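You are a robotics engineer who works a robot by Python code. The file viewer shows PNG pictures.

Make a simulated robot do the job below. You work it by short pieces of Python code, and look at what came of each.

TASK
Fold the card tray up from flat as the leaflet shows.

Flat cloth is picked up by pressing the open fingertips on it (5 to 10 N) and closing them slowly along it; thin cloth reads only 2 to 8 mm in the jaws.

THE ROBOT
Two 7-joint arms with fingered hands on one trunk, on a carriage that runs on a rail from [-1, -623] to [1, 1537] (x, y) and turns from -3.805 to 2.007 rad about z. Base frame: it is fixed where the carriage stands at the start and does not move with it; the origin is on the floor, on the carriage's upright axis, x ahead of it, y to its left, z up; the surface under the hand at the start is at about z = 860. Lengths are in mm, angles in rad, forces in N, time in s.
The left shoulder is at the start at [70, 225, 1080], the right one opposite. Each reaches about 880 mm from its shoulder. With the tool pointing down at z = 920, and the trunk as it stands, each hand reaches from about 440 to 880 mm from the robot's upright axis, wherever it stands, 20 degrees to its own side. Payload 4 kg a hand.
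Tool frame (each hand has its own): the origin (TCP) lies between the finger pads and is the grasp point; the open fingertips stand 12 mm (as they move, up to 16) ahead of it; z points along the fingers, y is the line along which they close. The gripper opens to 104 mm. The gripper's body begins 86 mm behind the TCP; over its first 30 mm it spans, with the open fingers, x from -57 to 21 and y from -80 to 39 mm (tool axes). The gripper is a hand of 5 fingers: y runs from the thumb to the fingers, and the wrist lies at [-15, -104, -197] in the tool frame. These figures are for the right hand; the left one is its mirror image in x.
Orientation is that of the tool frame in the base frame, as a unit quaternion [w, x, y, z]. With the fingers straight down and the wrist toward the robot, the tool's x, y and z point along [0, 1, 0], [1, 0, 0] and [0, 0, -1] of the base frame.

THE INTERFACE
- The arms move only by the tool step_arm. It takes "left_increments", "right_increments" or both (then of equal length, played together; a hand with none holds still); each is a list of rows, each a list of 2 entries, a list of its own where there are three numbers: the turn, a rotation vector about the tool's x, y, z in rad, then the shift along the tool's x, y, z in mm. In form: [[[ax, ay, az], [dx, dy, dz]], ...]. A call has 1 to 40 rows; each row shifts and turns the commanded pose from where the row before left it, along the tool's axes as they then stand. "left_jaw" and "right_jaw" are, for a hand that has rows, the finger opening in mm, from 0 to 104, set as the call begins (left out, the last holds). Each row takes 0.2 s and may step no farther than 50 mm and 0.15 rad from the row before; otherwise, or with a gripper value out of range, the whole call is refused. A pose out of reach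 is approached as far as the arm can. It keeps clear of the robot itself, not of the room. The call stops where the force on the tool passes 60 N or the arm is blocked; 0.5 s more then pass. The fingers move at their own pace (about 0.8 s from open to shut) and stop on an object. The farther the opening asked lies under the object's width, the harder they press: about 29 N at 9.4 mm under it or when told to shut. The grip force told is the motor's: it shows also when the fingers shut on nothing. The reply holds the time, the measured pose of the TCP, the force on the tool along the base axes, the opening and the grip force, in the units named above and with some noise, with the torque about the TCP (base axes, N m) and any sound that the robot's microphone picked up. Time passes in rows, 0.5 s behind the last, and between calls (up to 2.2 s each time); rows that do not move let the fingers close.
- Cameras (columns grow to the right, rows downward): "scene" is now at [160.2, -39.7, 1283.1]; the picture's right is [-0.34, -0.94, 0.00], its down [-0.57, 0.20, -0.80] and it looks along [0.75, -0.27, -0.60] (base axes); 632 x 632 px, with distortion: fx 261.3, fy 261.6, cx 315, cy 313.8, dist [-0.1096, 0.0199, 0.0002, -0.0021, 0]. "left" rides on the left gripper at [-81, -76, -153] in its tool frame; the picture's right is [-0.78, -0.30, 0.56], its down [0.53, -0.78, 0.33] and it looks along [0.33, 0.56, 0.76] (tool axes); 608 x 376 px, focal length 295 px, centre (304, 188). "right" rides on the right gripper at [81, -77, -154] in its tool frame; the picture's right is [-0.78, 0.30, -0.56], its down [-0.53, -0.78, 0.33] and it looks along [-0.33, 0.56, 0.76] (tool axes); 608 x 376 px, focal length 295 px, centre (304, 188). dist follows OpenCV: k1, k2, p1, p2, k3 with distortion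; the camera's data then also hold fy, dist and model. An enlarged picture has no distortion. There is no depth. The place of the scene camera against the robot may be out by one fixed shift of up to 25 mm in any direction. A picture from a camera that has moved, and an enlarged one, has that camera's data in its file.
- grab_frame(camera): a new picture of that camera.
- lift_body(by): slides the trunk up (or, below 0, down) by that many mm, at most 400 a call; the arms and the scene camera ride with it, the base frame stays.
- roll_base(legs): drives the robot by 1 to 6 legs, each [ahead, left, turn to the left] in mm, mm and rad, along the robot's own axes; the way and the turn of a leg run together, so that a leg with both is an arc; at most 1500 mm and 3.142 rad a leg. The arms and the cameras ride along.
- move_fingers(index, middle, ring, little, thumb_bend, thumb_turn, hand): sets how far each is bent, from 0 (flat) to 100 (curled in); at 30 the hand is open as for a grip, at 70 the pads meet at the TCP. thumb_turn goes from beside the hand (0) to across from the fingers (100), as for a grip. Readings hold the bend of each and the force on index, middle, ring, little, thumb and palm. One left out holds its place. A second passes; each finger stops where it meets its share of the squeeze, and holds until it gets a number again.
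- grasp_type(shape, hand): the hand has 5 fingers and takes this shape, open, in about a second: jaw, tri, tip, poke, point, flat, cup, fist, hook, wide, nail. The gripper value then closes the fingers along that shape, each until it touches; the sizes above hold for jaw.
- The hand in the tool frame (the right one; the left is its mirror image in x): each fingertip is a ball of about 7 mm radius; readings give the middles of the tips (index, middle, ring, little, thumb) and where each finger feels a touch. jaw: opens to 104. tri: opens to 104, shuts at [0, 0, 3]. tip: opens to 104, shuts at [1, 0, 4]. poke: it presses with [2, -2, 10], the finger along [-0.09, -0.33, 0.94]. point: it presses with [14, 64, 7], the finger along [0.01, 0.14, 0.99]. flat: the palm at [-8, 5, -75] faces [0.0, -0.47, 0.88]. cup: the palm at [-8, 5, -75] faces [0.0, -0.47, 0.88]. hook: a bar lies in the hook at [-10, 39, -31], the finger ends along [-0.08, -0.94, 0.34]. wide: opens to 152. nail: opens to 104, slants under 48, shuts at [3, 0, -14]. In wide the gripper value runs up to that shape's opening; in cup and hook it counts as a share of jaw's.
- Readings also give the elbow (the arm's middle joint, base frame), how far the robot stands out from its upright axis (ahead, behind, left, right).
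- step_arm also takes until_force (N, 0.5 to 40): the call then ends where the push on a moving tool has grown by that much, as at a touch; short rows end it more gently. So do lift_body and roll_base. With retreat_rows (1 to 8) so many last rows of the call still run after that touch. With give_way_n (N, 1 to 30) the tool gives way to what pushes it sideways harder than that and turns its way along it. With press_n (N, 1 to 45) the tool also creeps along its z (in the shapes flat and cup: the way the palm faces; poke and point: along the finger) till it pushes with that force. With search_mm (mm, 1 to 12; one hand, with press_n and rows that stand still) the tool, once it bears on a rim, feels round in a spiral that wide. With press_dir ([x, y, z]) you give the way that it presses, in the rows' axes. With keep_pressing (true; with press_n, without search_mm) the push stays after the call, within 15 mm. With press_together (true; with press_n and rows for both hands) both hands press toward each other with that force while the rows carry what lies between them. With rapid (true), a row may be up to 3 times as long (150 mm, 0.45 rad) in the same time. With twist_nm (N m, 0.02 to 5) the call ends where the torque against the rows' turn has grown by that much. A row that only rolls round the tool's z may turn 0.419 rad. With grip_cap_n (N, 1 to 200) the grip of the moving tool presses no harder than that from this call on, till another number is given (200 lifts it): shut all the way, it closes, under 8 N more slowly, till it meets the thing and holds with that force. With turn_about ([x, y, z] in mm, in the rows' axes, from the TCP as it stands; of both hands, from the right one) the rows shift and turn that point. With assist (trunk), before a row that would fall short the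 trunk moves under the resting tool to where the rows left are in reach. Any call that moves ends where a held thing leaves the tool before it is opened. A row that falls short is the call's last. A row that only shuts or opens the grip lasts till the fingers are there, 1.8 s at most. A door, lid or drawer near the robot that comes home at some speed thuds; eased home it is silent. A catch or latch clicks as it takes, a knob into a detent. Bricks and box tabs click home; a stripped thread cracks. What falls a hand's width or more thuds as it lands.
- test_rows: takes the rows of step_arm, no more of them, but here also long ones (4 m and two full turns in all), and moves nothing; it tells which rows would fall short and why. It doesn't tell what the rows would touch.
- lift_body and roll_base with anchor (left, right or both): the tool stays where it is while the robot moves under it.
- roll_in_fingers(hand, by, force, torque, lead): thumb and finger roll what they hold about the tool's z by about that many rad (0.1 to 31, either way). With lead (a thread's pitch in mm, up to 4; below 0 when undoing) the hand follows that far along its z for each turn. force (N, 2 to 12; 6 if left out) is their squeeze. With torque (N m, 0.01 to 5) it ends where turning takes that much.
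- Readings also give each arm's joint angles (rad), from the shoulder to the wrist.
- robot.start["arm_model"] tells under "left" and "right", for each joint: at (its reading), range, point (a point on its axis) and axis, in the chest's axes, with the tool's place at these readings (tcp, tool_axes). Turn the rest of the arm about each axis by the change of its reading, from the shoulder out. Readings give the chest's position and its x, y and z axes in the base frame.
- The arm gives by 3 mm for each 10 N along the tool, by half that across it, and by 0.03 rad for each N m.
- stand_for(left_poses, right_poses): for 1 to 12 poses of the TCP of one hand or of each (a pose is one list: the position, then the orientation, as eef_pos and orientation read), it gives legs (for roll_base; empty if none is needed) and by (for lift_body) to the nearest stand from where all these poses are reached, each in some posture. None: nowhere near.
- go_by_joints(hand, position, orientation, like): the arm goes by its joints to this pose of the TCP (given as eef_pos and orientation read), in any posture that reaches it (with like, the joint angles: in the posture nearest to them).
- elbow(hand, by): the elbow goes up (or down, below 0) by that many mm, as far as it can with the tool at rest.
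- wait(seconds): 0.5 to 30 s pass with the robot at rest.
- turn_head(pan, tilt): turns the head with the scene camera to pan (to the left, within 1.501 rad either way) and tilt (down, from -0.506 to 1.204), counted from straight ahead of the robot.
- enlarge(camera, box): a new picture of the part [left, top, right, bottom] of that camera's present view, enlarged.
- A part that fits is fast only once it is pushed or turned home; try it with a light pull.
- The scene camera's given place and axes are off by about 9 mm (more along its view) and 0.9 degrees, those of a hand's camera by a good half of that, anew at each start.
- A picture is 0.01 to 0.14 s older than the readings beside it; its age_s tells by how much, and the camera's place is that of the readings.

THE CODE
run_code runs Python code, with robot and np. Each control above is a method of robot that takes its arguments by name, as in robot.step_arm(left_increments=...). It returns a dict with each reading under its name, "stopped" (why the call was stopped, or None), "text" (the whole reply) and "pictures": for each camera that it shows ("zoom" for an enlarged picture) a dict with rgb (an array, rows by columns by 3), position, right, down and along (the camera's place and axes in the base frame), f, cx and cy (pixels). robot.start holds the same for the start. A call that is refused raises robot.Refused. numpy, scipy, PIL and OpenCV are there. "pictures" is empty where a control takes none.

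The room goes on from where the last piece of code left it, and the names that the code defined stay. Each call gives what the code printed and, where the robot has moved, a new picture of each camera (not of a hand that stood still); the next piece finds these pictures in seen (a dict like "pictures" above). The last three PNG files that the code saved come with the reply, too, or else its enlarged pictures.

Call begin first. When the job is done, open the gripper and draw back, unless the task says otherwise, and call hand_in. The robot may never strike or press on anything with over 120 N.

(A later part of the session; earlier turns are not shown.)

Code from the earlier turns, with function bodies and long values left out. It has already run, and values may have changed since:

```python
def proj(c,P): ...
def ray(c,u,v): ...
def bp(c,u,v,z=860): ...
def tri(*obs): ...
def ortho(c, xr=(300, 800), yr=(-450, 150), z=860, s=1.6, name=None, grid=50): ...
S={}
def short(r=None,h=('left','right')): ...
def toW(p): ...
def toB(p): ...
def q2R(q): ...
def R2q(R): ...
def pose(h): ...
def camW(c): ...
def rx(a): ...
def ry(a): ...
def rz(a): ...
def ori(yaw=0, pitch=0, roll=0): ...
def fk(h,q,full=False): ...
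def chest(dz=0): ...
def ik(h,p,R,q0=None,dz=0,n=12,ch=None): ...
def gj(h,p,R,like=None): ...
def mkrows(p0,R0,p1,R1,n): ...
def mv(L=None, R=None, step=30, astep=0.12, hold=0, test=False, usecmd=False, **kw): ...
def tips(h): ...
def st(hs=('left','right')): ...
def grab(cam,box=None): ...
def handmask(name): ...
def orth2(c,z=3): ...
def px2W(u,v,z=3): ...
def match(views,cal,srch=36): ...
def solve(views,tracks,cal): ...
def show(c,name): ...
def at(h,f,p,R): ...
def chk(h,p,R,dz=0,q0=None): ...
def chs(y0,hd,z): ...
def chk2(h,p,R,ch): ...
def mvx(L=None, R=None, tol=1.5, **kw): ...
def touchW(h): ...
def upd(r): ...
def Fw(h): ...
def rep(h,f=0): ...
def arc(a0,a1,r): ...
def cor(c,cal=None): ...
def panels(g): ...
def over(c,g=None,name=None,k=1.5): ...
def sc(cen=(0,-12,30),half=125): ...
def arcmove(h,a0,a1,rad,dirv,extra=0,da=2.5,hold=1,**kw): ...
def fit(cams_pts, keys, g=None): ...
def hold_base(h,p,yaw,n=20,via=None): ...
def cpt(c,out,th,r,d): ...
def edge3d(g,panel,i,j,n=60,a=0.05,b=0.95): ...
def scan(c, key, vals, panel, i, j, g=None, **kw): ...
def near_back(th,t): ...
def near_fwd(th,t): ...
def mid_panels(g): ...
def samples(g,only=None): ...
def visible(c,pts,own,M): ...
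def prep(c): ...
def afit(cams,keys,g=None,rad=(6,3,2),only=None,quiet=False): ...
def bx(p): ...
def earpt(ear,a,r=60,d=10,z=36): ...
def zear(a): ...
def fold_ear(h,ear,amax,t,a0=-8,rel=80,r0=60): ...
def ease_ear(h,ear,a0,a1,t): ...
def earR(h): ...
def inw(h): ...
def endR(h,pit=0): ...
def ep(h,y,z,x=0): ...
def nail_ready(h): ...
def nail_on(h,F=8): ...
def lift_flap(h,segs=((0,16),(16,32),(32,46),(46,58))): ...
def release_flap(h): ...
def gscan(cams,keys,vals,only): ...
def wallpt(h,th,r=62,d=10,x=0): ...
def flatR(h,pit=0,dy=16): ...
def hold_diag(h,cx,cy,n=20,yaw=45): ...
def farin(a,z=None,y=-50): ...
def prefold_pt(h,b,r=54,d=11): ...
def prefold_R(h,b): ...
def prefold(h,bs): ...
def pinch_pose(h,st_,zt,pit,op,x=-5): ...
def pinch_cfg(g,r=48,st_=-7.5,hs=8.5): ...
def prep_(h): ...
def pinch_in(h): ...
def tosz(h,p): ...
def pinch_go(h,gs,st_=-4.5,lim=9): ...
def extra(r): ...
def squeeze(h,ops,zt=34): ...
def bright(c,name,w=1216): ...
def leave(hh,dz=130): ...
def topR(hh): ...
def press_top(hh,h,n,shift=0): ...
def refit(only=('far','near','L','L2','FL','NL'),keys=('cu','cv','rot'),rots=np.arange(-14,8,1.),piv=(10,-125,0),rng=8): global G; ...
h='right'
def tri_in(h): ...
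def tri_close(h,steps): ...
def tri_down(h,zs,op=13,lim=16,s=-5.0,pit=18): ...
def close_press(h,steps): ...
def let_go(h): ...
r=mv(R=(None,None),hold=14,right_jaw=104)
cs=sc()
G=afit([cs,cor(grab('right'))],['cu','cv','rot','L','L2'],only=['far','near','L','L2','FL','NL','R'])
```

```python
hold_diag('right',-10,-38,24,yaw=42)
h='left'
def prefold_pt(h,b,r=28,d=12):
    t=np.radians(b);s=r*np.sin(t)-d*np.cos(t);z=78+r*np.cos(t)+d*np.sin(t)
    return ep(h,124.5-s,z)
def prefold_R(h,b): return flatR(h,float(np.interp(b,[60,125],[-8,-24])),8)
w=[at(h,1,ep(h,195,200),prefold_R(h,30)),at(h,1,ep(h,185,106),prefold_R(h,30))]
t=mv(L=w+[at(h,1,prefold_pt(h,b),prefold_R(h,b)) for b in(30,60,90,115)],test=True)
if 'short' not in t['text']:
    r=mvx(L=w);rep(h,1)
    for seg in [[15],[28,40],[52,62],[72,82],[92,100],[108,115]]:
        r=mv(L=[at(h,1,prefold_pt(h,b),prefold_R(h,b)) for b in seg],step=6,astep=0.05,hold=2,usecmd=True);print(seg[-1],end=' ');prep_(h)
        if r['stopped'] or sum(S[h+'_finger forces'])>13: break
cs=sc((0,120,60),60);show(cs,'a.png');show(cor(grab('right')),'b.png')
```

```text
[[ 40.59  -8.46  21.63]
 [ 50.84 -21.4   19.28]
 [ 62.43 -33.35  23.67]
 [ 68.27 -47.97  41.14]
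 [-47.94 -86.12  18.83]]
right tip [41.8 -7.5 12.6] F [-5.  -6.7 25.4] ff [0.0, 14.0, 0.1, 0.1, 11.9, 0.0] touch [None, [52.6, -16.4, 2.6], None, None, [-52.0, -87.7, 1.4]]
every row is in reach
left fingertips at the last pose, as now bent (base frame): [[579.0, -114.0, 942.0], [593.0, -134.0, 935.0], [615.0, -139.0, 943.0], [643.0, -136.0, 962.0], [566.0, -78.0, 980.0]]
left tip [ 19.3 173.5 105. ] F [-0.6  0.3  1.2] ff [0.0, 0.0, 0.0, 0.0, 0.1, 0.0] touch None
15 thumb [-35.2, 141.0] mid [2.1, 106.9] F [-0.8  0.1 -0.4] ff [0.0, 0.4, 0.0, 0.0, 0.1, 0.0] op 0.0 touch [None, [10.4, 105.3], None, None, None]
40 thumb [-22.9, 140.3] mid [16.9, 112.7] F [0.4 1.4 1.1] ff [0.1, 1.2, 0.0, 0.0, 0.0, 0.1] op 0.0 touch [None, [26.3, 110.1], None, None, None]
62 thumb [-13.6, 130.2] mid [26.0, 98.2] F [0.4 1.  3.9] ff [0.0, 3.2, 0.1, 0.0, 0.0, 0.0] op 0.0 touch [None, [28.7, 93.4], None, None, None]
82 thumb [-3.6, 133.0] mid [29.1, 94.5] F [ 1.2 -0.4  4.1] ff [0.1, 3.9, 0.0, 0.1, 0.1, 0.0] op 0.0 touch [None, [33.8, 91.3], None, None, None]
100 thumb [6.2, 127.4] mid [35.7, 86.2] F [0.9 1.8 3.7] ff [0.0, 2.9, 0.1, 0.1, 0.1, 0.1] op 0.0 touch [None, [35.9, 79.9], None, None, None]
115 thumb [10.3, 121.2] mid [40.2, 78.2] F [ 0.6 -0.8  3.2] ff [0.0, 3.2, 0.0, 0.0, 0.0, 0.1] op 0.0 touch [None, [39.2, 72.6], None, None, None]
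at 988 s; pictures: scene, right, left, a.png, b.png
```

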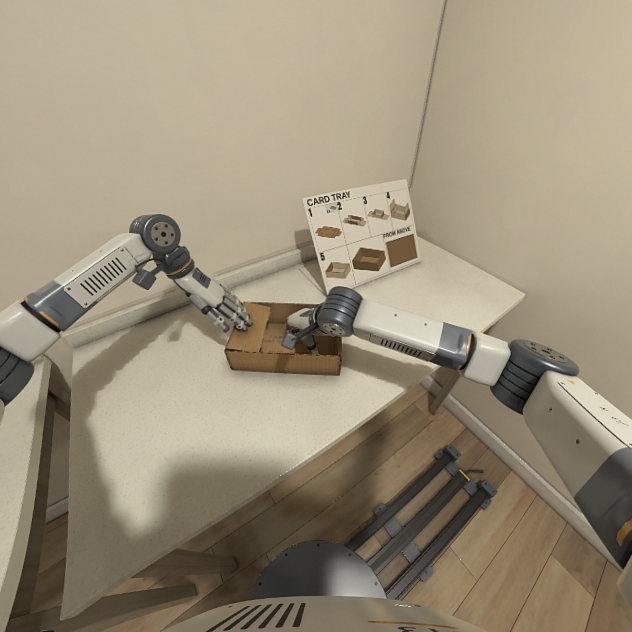

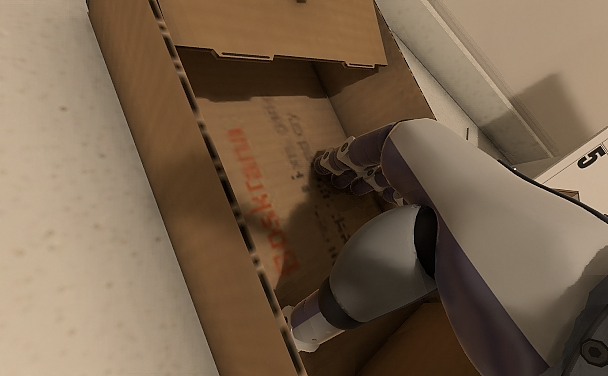

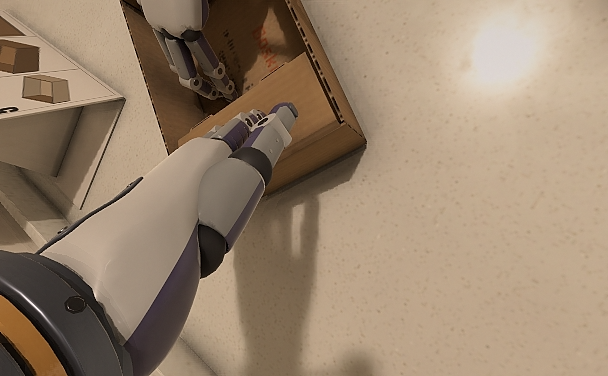

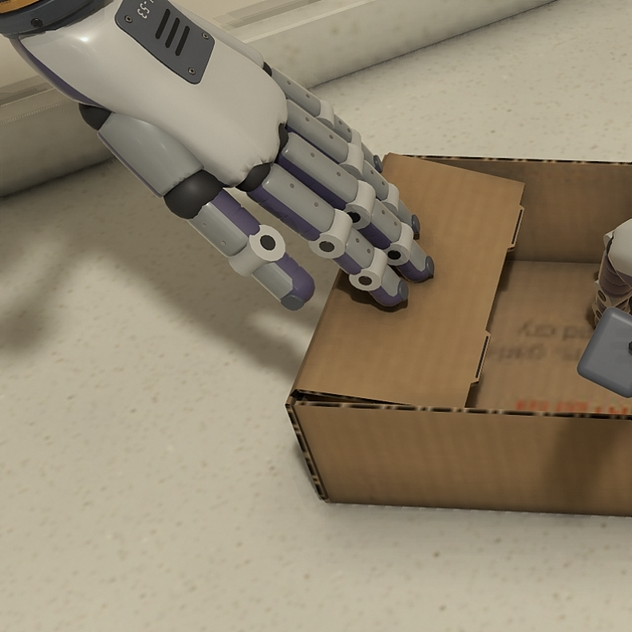

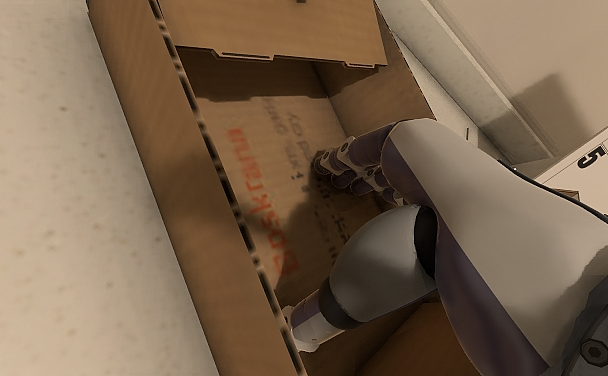

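```python
for b,rr in((123,29),(130,31)):
    r=mv(L=at(h,1,prefold_pt(h,b,rr),prefold_R(h,b)),step=3,astep=0.05,hold=2,usecmd=True);print(b,end=' ');prep_(h)
r=upd(robot.wait(seconds=8));prep_(h)
show(sc((-40,130,60),35),'a.png')
r=mv(L=[at(h,1,prefold_pt(h,b,31),prefold_R(h,125)) for b in(115,95,75)]+[at(h,1,ep(h,110,170),prefold_R(h,125))],step=7,hold=2,usecmd=True)
r=mvx(L=pinch_pose(h,-55,150,20,70,x=-8))
r=upd(robot.grasp_type(shape='tri',hand=h));r=mv(L=(None,None),hold=14,left_jaw=76);print(S['left_fingertips'],S['left_bend'])
G.update(L=70,L1=45,L2=45)
cs=sc((0,130,60),60);cl=cor(grab('left'));cr=cor(grab('right'))
G=afit([sc(),cr],['cu','cv','rot'],only=['far','near','R'])
print(gscan([cs],['L'],np.arange(55,92,1.),['L']))
print(gscan([cs,cl],['L1','L2'],np.arange(25,70,1.),['L2']))
over(cs,name='b.png')
t=mv(L=[pinch_pose(h,-50,52,36,76,x=-8),pinch_pose(h,-5,50,36,76,x=-8),pinch_pose(h,-5,30,18,13,x=-8)],test=True)
```

```text
123 thumb [9.4, 117.7] mid [36.6, 73.8] F [-0.3 -1.3  3. ] ff [0.0, 3.5, 0.1, 0.0, 0.0, 0.1] op 0.0 touch [None, [34.4, 67.9], None, None, None]
130 thumb [12.3, 113.5] mid [39.3, 68.5] F [ 0.8 -0.6  3.2] ff [0.0, 3.1, 0.1, 0.0, 0.1, 0.0] op 0.0 touch [None, [37.1, 64.6], None, None, None]
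thumb [12.5, 112.5] mid [41.3, 68.5] F [ 0.4 -0.7  2.1] ff [0.0, 1.6, 0.0, 0.0, 0.0, 0.1] op 0.0 touch [None, [39.7, 63.6], None, None, None]
[[-7.3, 45.1, 4.7], [7.9, 45.2, 4.0], [24.4, -7.2, -55.0], [36.9, -8.4, -62.0], [0.1, -46.0, 3.0]] [41.0, 41.0, 95.0, 96.0, 42.0, 99.0]
{'cu': 11.6, 'cv': -11.8, 'rot': -2.8} n 130 med 0.53
70.0
47.0
every row is in reach
left fingertips at the last pose, as now bent (base frame): [[566.0, -137.0, 908.0], [579.0, -147.0, 908.0], [633.0, -103.0, 948.0], [645.0, -108.0, 954.0], [624.0, -73.0, 880.0]]
at 1009 s; pictures: scene, left, a.png, b.png
```

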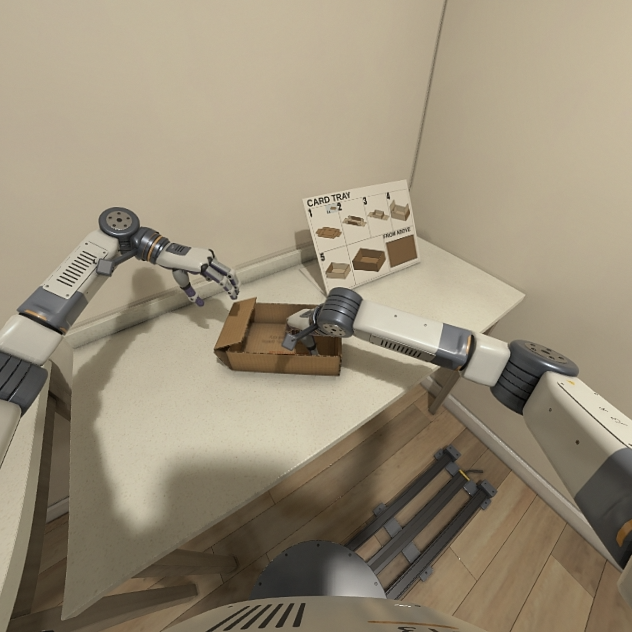

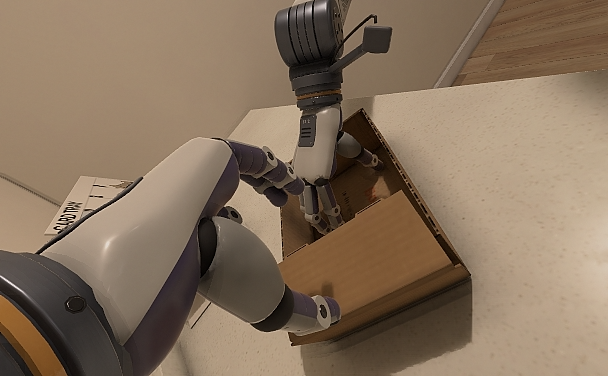

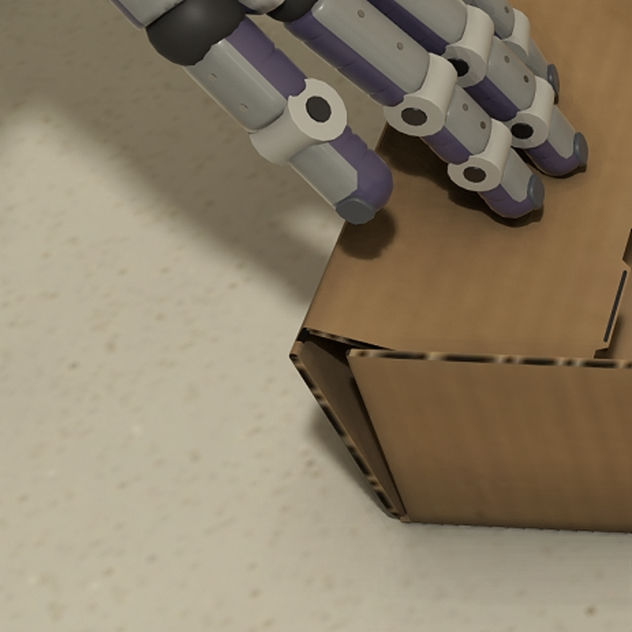

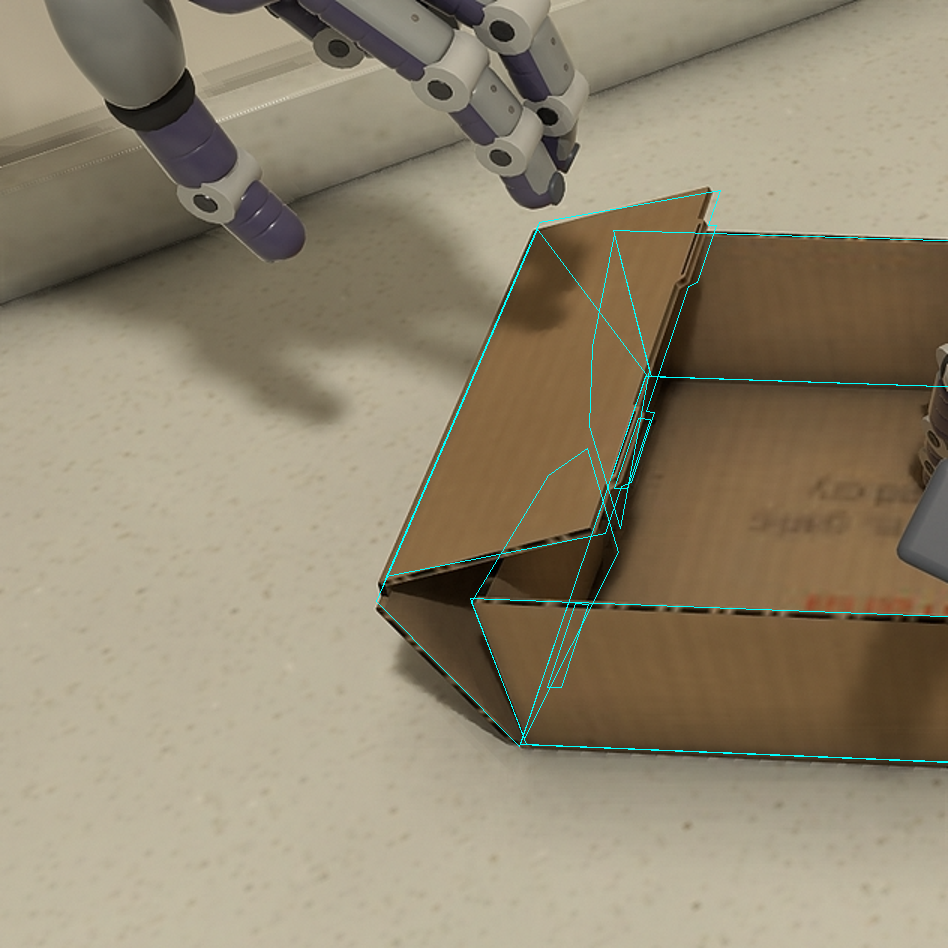

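```python
def tri_cfg(g,st_=-4.5,hs=6.5,hz=82):
    r=np.interp(g,[0,40,62,80],[44,38,31,28]);t=np.radians(g)
    f=np.array([hs+r*np.cos(t)+10*np.sin(t),hz-r*np.sin(t)+10*np.cos(t)])
    zt=np.interp(g,[0,40,80],[52,51,48]);d=f-[st_,zt]
    return st_,zt,np.degrees(np.arctan2(d[1],d[0])),np.hypot(*d)-15.4
r=mvx(L=[pinch_pose(h,-55,90,33,76,x=-8),pinch_pose(h,-50,54,37,76,x=-8)],step=15);prep_(h)
for s in(-25,-12,-7,-4.5):
    r=mv(L=pinch_pose(h,s,52,37,76,x=-8),step=5,hold=2,usecmd=True);prep_(h)
    if S[h+'_finger forces'][4]>3.5:break
for g in(-12,5,20,35,48,60,70):
    c=tri_cfg(g)
    r=mv(L=pinch_pose(h,*c,x=-8),step=4,astep=0.05,hold=3,usecmd=True,left_jaw=float(c[3]));print(g,np.round(c,1),end=' ');prep_(h)
    if r['stopped'] or max(S[h+'_finger forces'])>12:break
cs=sc((0,120,60),55);show(cs,'a.png');show(cor(grab('right')),'b.png')
```

```text
thumb [-49.6, 53.3] mid [23.8, 107.4] F [-0.3  0.1  0.7] ff [0.0, 0.0, 0.0, 0.0, 0.1, 0.0] op 75.3 touch []
thumb [-23.7, 53.0] mid [49.9, 107.5] F [1.2 0.7 0.3] ff [0.1, 0.2, 0.0, 0.1, 0.1, 0.0] op 75.3 touch []
thumb [-13.0, 51.7] mid [61.5, 106.8] F [ 0.9  1.4 -0.6] ff [0.1, 0.0, 0.0, 0.1, 1.1, 0.0] op 79.3 touch [None, None, None, None, [-5.8, 52.9]]
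thumb [-5.3, 52.4] mid [67.9, 106.7] F [ 0.2  1.2 -0.8] ff [0.1, 0.0, 0.0, 0.1, 1.4, 0.1] op 77.3 touch [None, None, None, None, [0.9, 52.0]]
thumb [-5.3, 53.3] mid [68.4, 107.7] F [-0.2  2.6 -0.5] ff [0.0, 0.1, 0.0, 0.0, 2.0, 0.0] op 76.2 touch [None, None, None, None, [0.3, 52.2]]
-12 [-4.5 52.  43.3 56. ] thumb [-6.7, 51.0] mid [46.9, 100.6] F [-0.   1.8 -0.7] ff [0.0, 0.1, 0.0, 0.1, 1.4, 0.0] op 57.6 touch [None, None, None, None, [1.0, 50.9]]
5 [-4.5 51.9 33.5 50.5] thumb [-5.4, 50.4] mid [51.2, 86.3] F [0.3 1.7 1. ] ff [0.1, 0.4, 0.0, 0.1, 2.1, 0.0] op 50.9 touch [None, [53.3, 78.5], None, None, [1.2, 50.6]]
20 [-4.5 51.5 26.  43.5] thumb [-3.5, 51.7] mid [48.8, 77.7] F [1.  3.9 1.2] ff [0.3, 0.3, 0.0, 0.0, 2.6, 0.1] op 44.8 touch [None, None, None, None, [1.0, 52.7]]
35 [-4.5 51.1 19.2 35.9] thumb [-4.2, 53.2] mid [42.0, 70.3] F [-0.1  2.   1.7] ff [1.2, 0.9, 0.0, 0.0, 4.1, 0.0] op 37.0 touch [[38.1, 64.4], [42.2, 63.2], None, None, [0.7, 53.3]]
48 [-4.5 50.4 15.8 28.4] thumb [-5.6, 51.0] mid [39.1, 63.0] F [1.  1.8 2.8] ff [1.7, 0.7, 0.0, 0.1, 4.2, 0.1] op 31.2 touch [[33.9, 59.0], [35.5, 57.2], None, None, [0.4, 51.0]]
60 [-4.5 49.5 15.9 21.5] thumb [-5.0, 50.7] mid [28.7, 59.2] F [0.5 2.3 0.6] ff [2.3, 1.3, 0.0, 0.0, 6.7, 0.0] op 25.0 touch [[24.5, 56.1], [24.3, 55.7], None, None, [0.3, 50.7]]
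70 [-4.5 48.8 16.1 16.4] thumb [-4.9, 50.8] mid [24.8, 59.4] F [0.4 2.2 2.4] ff [1.8, 0.7, 0.0, 0.0, 4.2, 0.1] op 18.0 touch [[20.1, 56.6], [19.2, 56.3], None, None, [1.2, 50.9]]
at 1028 s; pictures: scene, left, a.png, b.png
```

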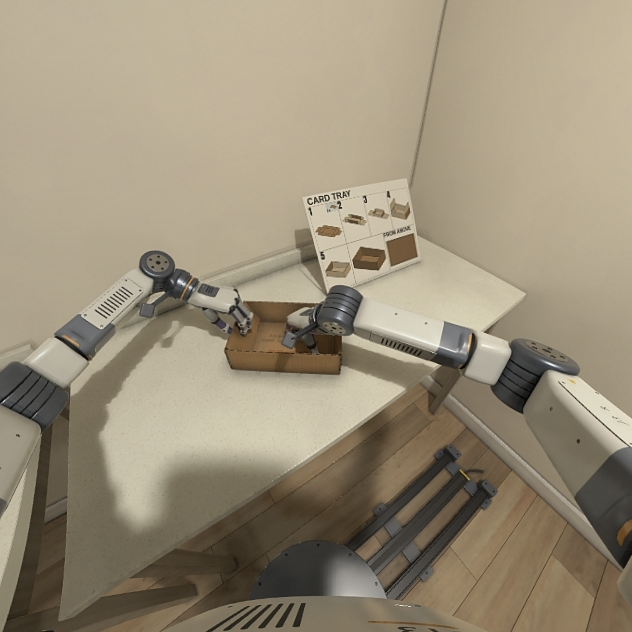

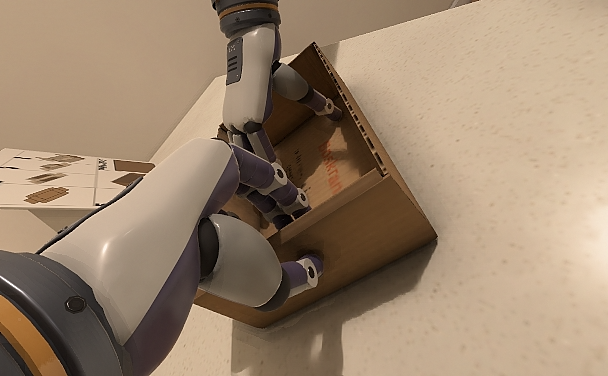

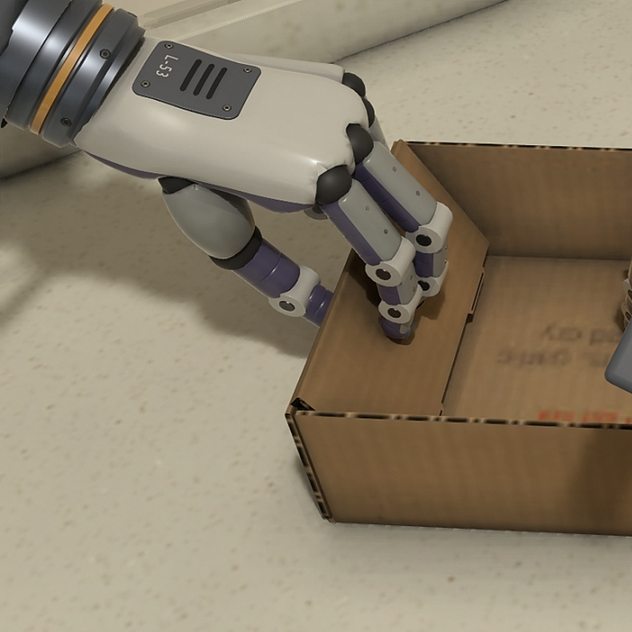

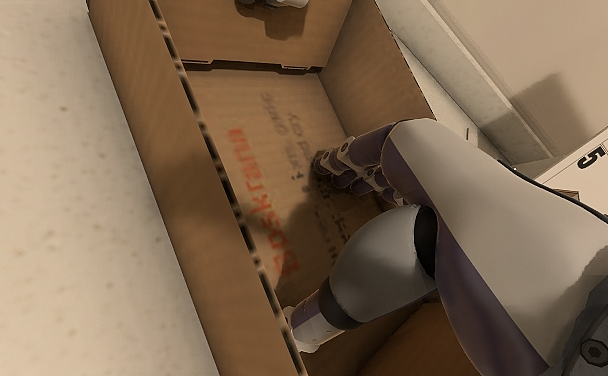

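```python
print(h, G)
prep_(h)
bright(cor(grab('right',[120,0,420,190])),'b.png')
```

```text
left {'cu': 11.612571081329042, 'cv': -11.825439793292105, 'rot': -2.782333125633585, 'far': 90.5, 'near': 90, 'FL': 96.1487659008478, 'FR': 90, 'NL': 97.802799227631, 'NR': 90, 'L': 70.0, 'R': 90, 'L1': 47.0, 'L2': 47.0, 'R1': 88, 'R2': 91}
thumb [-4.9, 50.8] mid [24.8, 59.4] F [0.4 2.2 2.4] ff [1.8, 0.7, 0.0, 0.0, 4.2, 0.1] op 18.0 touch [[20.1, 56.6], [19.2, 56.3], None, None, [1.2, 50.9]]
at 1028 s; pictures: b.png
```

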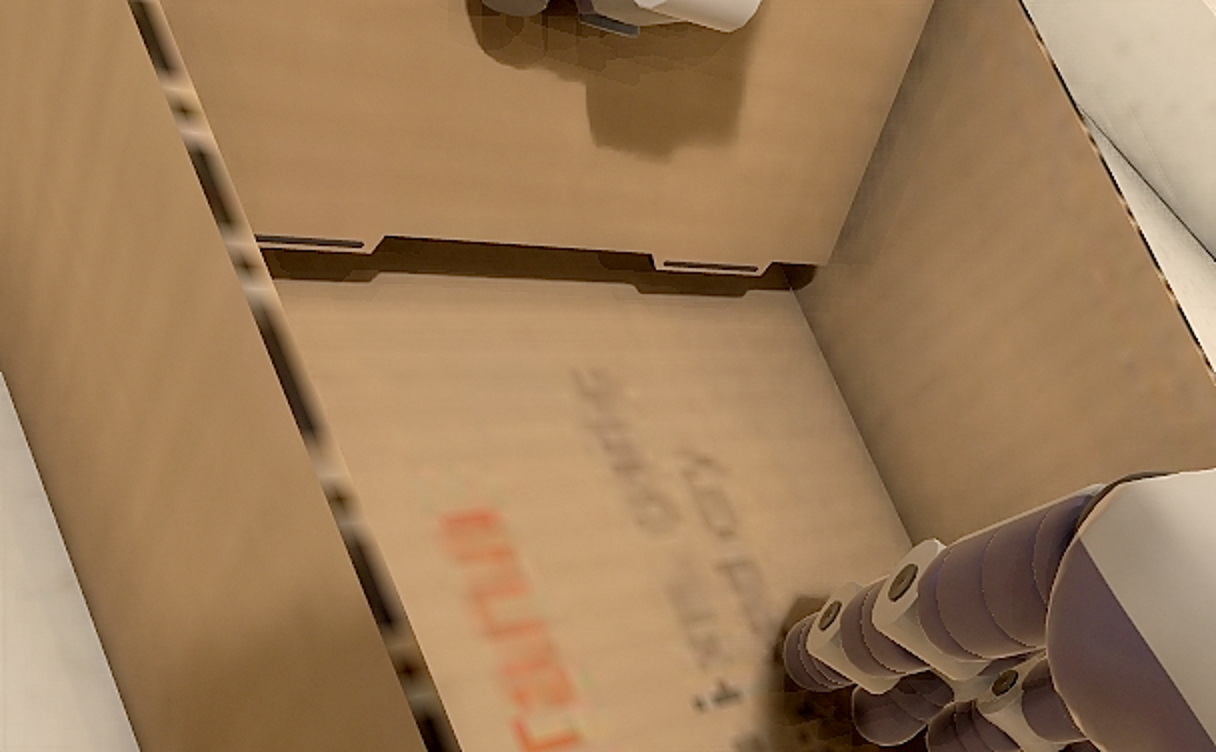

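```python
r=mv(L=pinch_pose(h,-5,50,18,13,x=-8),step=3,astep=0.04,hold=3,usecmd=True,left_jaw=13);prep_(h);print(extra(r))
z=tri_down(h,[46,43,40,37],lim=14)
bright(cor(grab('right',[150,0,370,130])),'b.png')
```

```text
thumb [-5.2, 51.0] mid [21.4, 58.0] F [-0.2  1.3 -0.4] ff [2.0, 1.0, 0.0, 0.0, 4.5, 0.1] op 16.8 touch [[17.0, 57.2], [16.2, 56.9], None, None, [1.4, 50.7]]
[]
46 thumb [-5.0, 47.9] mid [19.3, 54.5] F [0.1 5.  4.1] ff [2.2, 0.8, 0.0, 0.0, 7.7, 0.1] op 14.8 touch [[13.3, 53.3], [13.9, 54.2], None, None, [0.9, 48.3]]
43 thumb [-4.2, 48.2] mid [21.6, 56.1] F [-0.1  4.   4. ] ff [2.3, 0.8, 0.1, 0.0, 6.4, 0.1] op 15.2 touch [[15.5, 54.5], [16.3, 53.6], None, None, [2.1, 48.2]]
40 thumb [-5.4, 46.3] mid [18.0, 53.0] F [-0.5  3.9  6.7] ff [2.6, 1.2, 0.0, 0.0, 7.9, 0.0] op 15.4 touch [[12.6, 52.3], [13.5, 53.2], None, None, [0.8, 46.4]]
37 thumb [-3.7, 42.7] mid [18.6, 49.4] F [-0.7  2.9  7.1] ff [3.0, 1.3, 0.0, 0.0, 7.5, 0.0] op 14.8 touch [[12.9, 48.3], [13.8, 49.9], None, None, [1.8, 43.2]]
at 1036 s; pictures: scene, left, b.png
```

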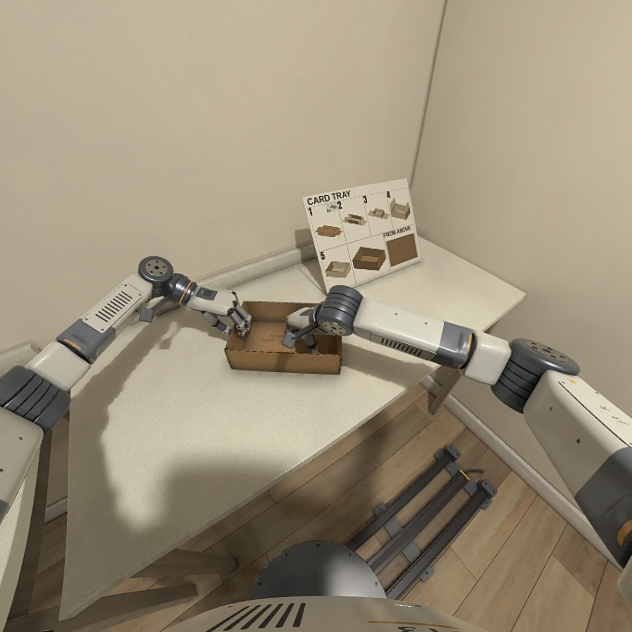

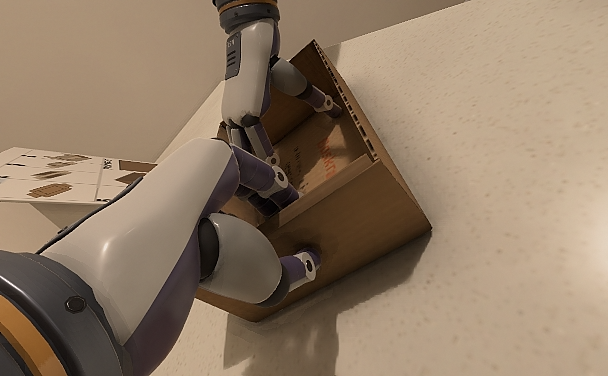

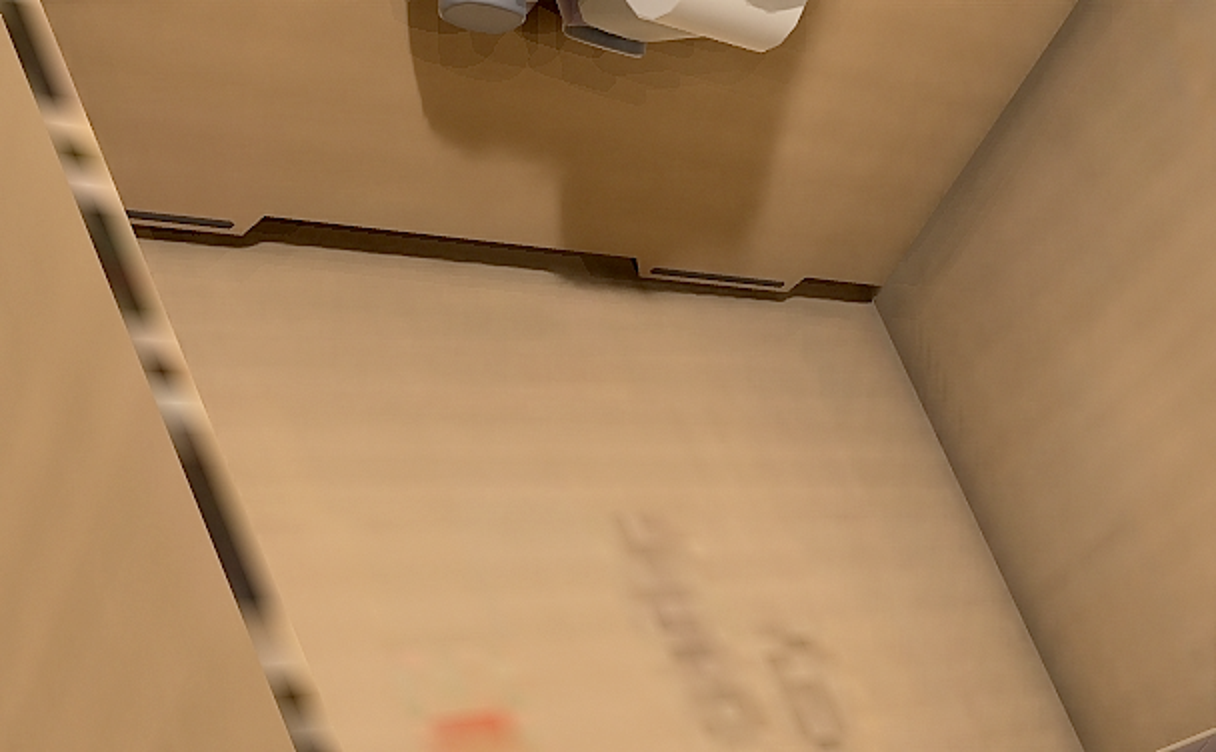

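```python
z=tri_down(h,[34,31,28,25],lim=14)
bright(cor(grab('right',[150,0,370,130])),'b.png')
bright(cor(grab('left',[230,100,450,300])),'c.png')
```

```text
34 thumb [-4.3, 41.4] mid [18.5, 47.5] F [-0.3  2.1  8.1] ff [2.4, 0.8, 4.0, 0.0, 6.6, 0.0] op 14.2 touch [[13.4, 46.1], [13.3, 46.2], [-0.3, 83.4], None, [0.2, 40.0]]
31 thumb [-4.6, 40.6] mid [16.4, 47.7] F [-0.8  3.2 11.8] ff [1.7, 0.9, 13.9, 0.1, 7.3, 0.0] op 14.5 touch [[12.1, 46.8], [11.7, 47.0], [4.5, 80.7], None, [1.3, 40.2]]
28 thumb [-6.1, 40.0] mid [20.1, 47.5] F [-2.1  4.9 14.2] ff [0.6, 0.3, 15.9, 0.1, 2.1, 0.0] op 14.0 touch [[12.8, 44.5], None, [5.3, 80.2], None, [0.5, 39.0]]
at 1040 s; pictures: scene, left, b.png, c.png
```

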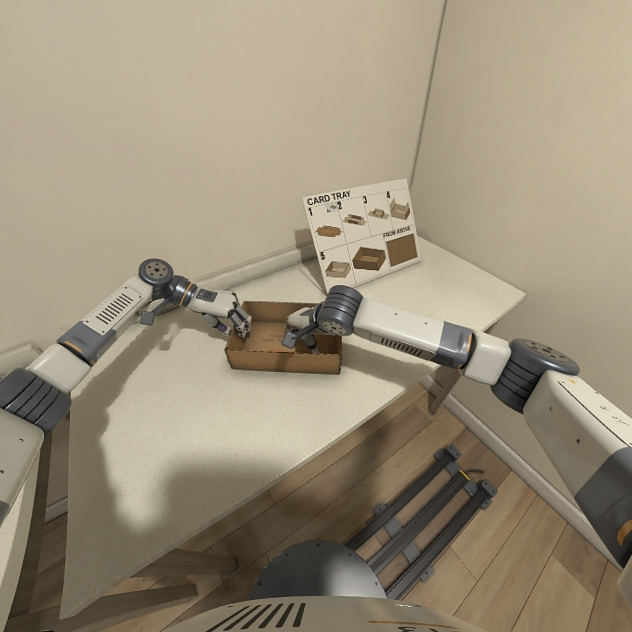

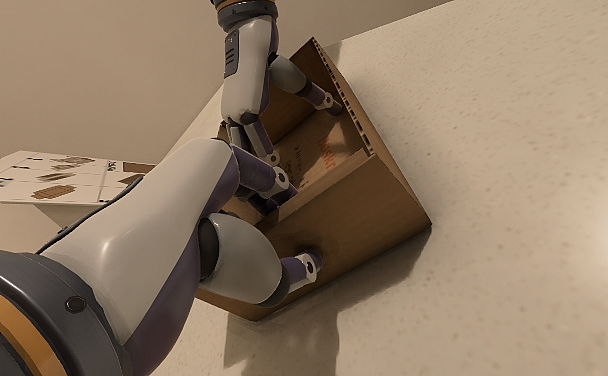

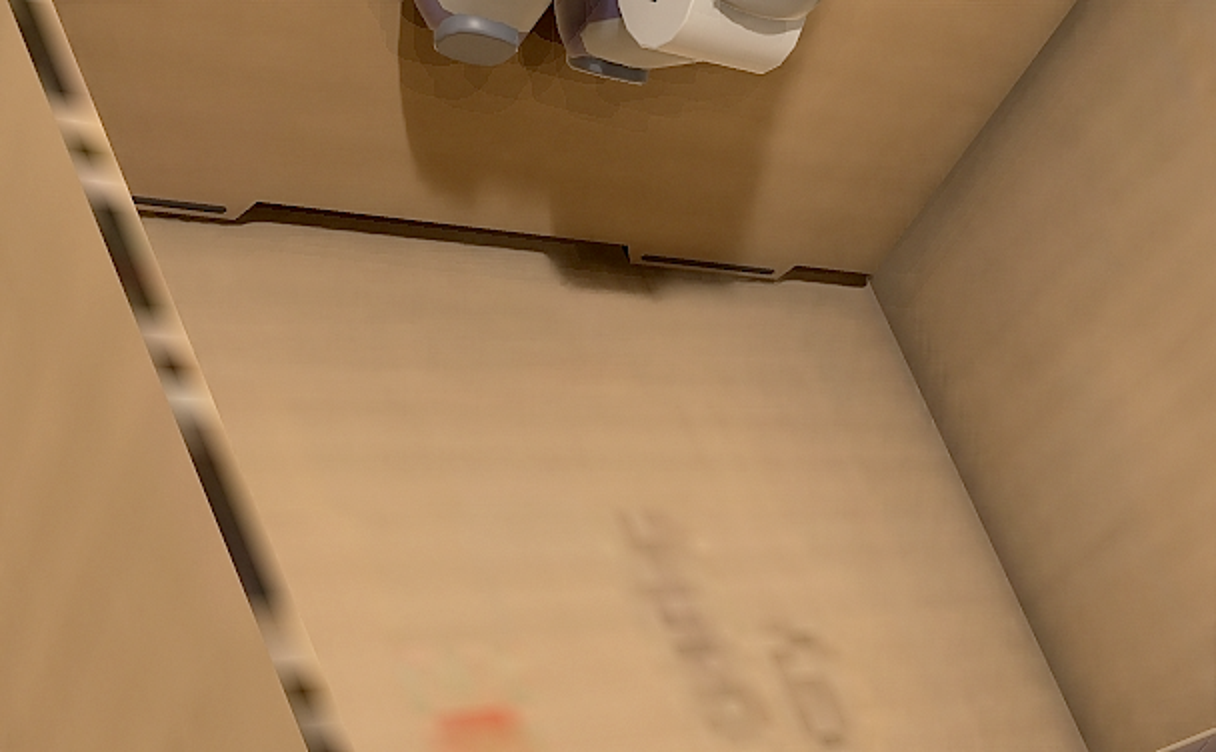

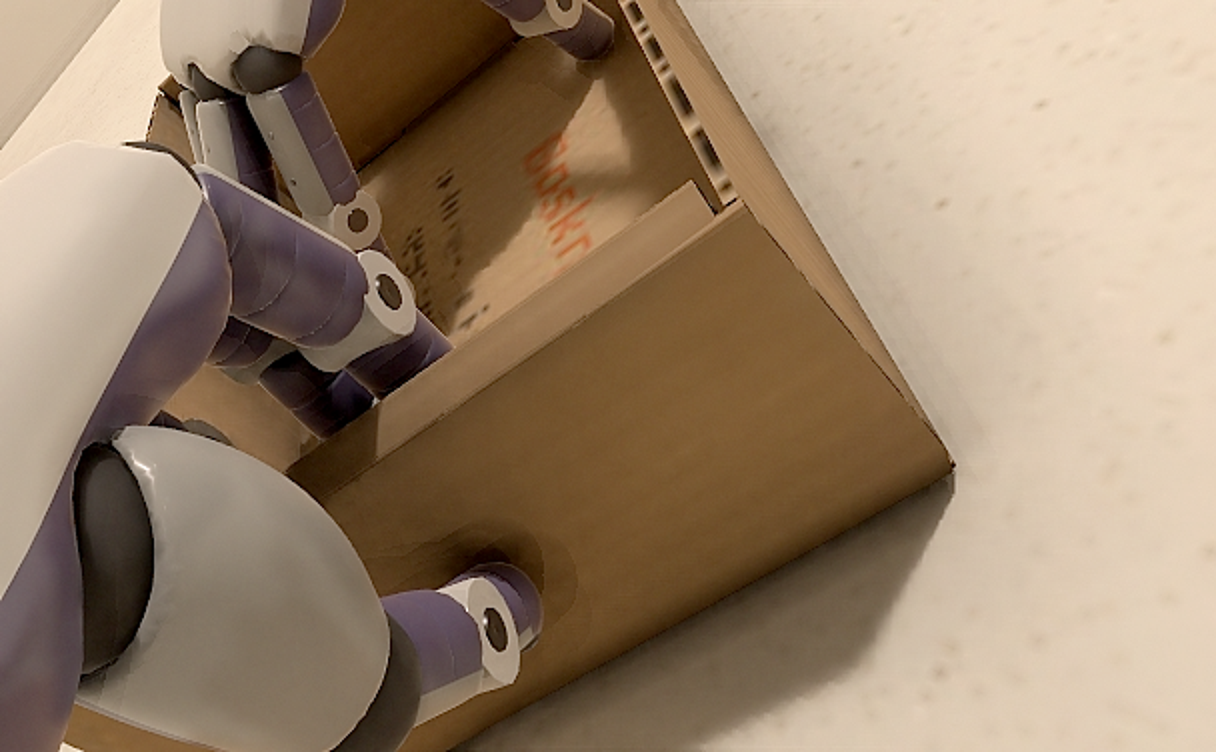

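```python
r=upd(robot.wait(seconds=4));prep_(h)
close_press(h,[(10,1.0,0.0)])
bright(cor(grab('right',[150,0,370,130])),'a.png')
close_press(h,[(8,1.0,-1.0)])
bright(cor(grab('right',[150,0,370,130])),'b.png')
bright(cor(grab('left',[230,100,450,300])),'c.png')
```

```text
thumb [-5.3, 37.6] mid [19.6, 44.8] F [-1.4  6.8 14. ] ff [0.4, 0.3, 14.8, 0.1, 1.1, 0.0] op 11.0 touch [[12.5, 45.1], None, [7.2, 78.5], None, [1.4, 37.9]]
10 grip 6.9 thumb [-3.3, 38.5] mid [18.8, 45.7] F [ 0.3  2.2 12.6] ff [1.5, 0.7, 10.4, 0.1, 8.5, 0.0] op 12.0 touch [[13.2, 44.1], [12.3, 45.5], [6.6, 80.0], None, [1.4, 38.4]]
    []
8 grip 8.4 thumb [-3.1, 39.0] mid [18.3, 45.6] F [-0.3  0.8 13.1] ff [2.4, 1.9, 11.4, 0.0, 10.3, 0.0] op 10.5 touch [[12.2, 44.0], [12.7, 44.5], [7.6, 78.9], None, [1.5, 39.4]]
    []
at 1048 s; pictures: scene, a.png, b.png, c.png
```

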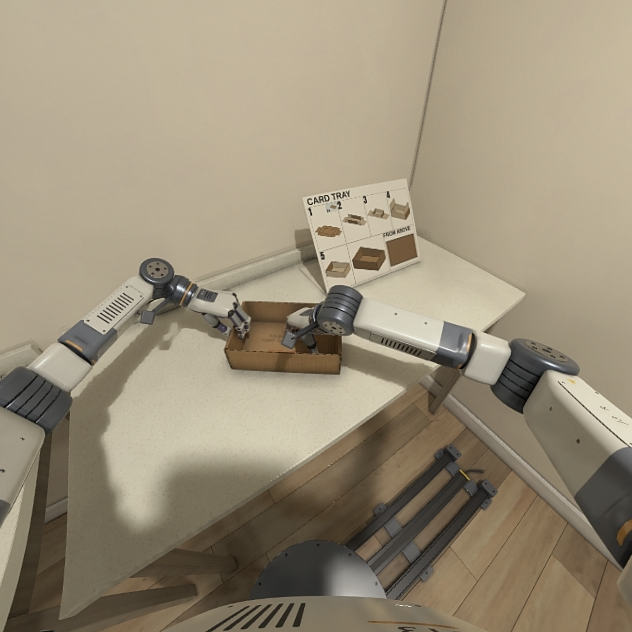

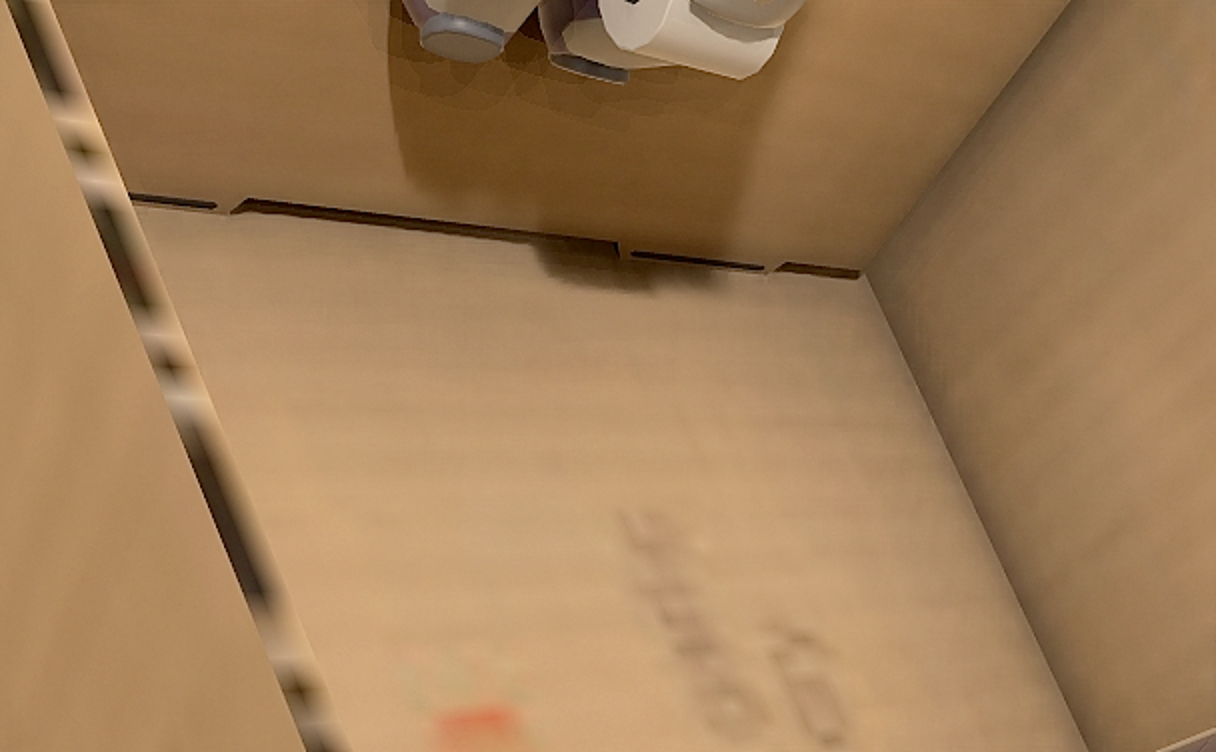

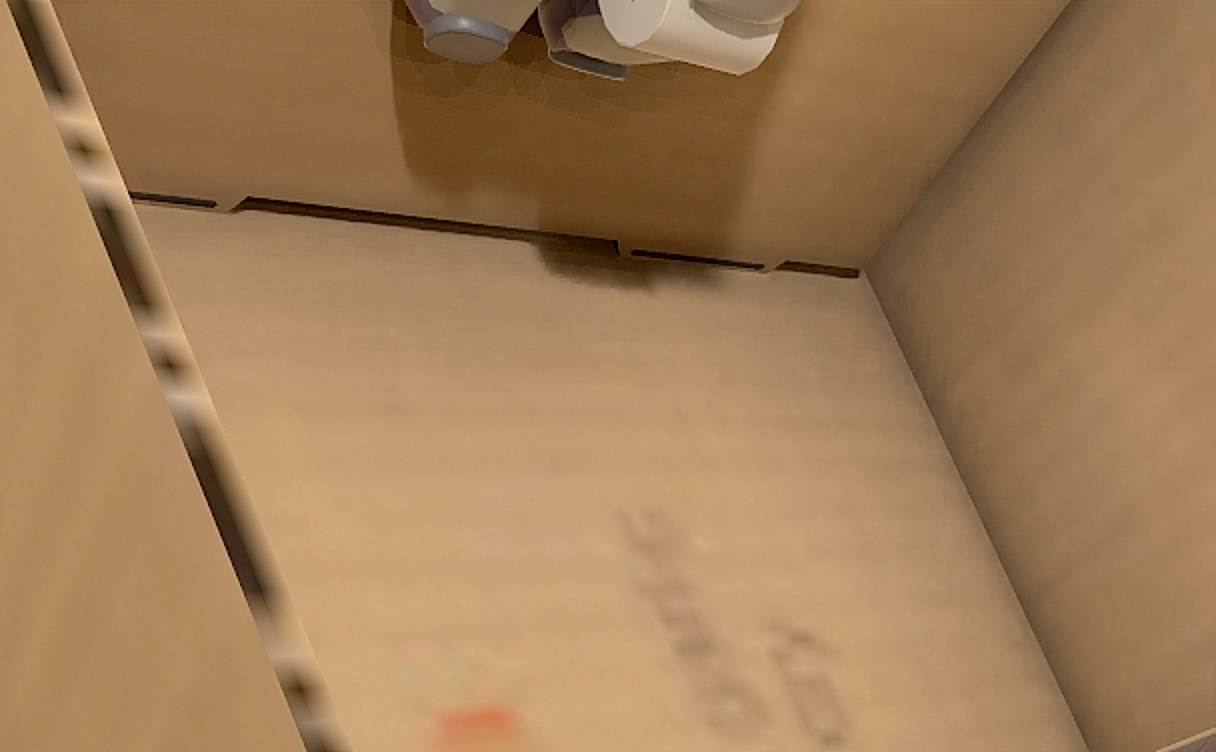

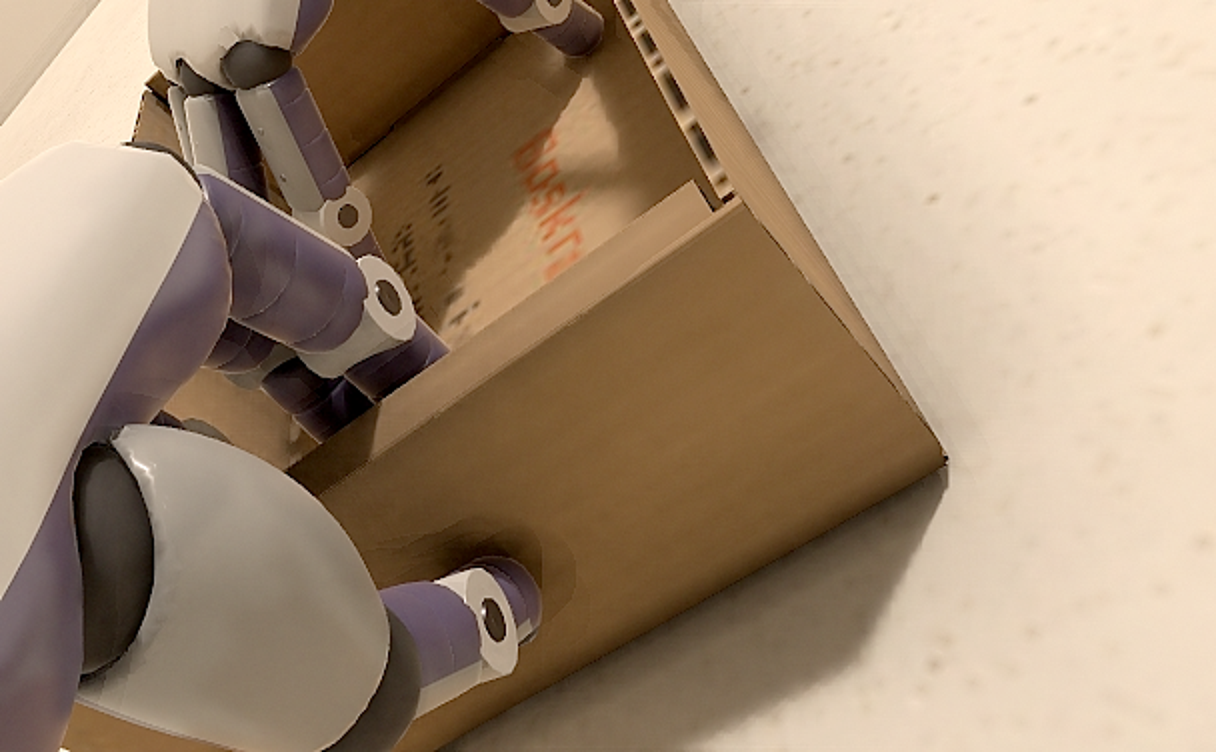

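```python
bright(cor(grab('right',[240,25,330,70])),'a.png')
close_press(h,[(5.5,1.0,-0.5)])
bright(cor(grab('right',[240,25,330,70])),'b.png')
bright(cor(grab('right',[150,0,370,130])),'c.png')
```

```text
5.5 grip 10.9 thumb [-4.3, 38.6] mid [16.2, 43.5] F [-1.2 -0.8 14.4] ff [3.7, 3.2, 13.4, 0.1, 12.8, 0.0] op 8.9 touch [[10.7, 44.0], [10.7, 44.7], [8.1, 78.0], None, [0.4, 39.2]]
    []
at 1049 s; pictures: scene, a.png, b.png, c.png
```

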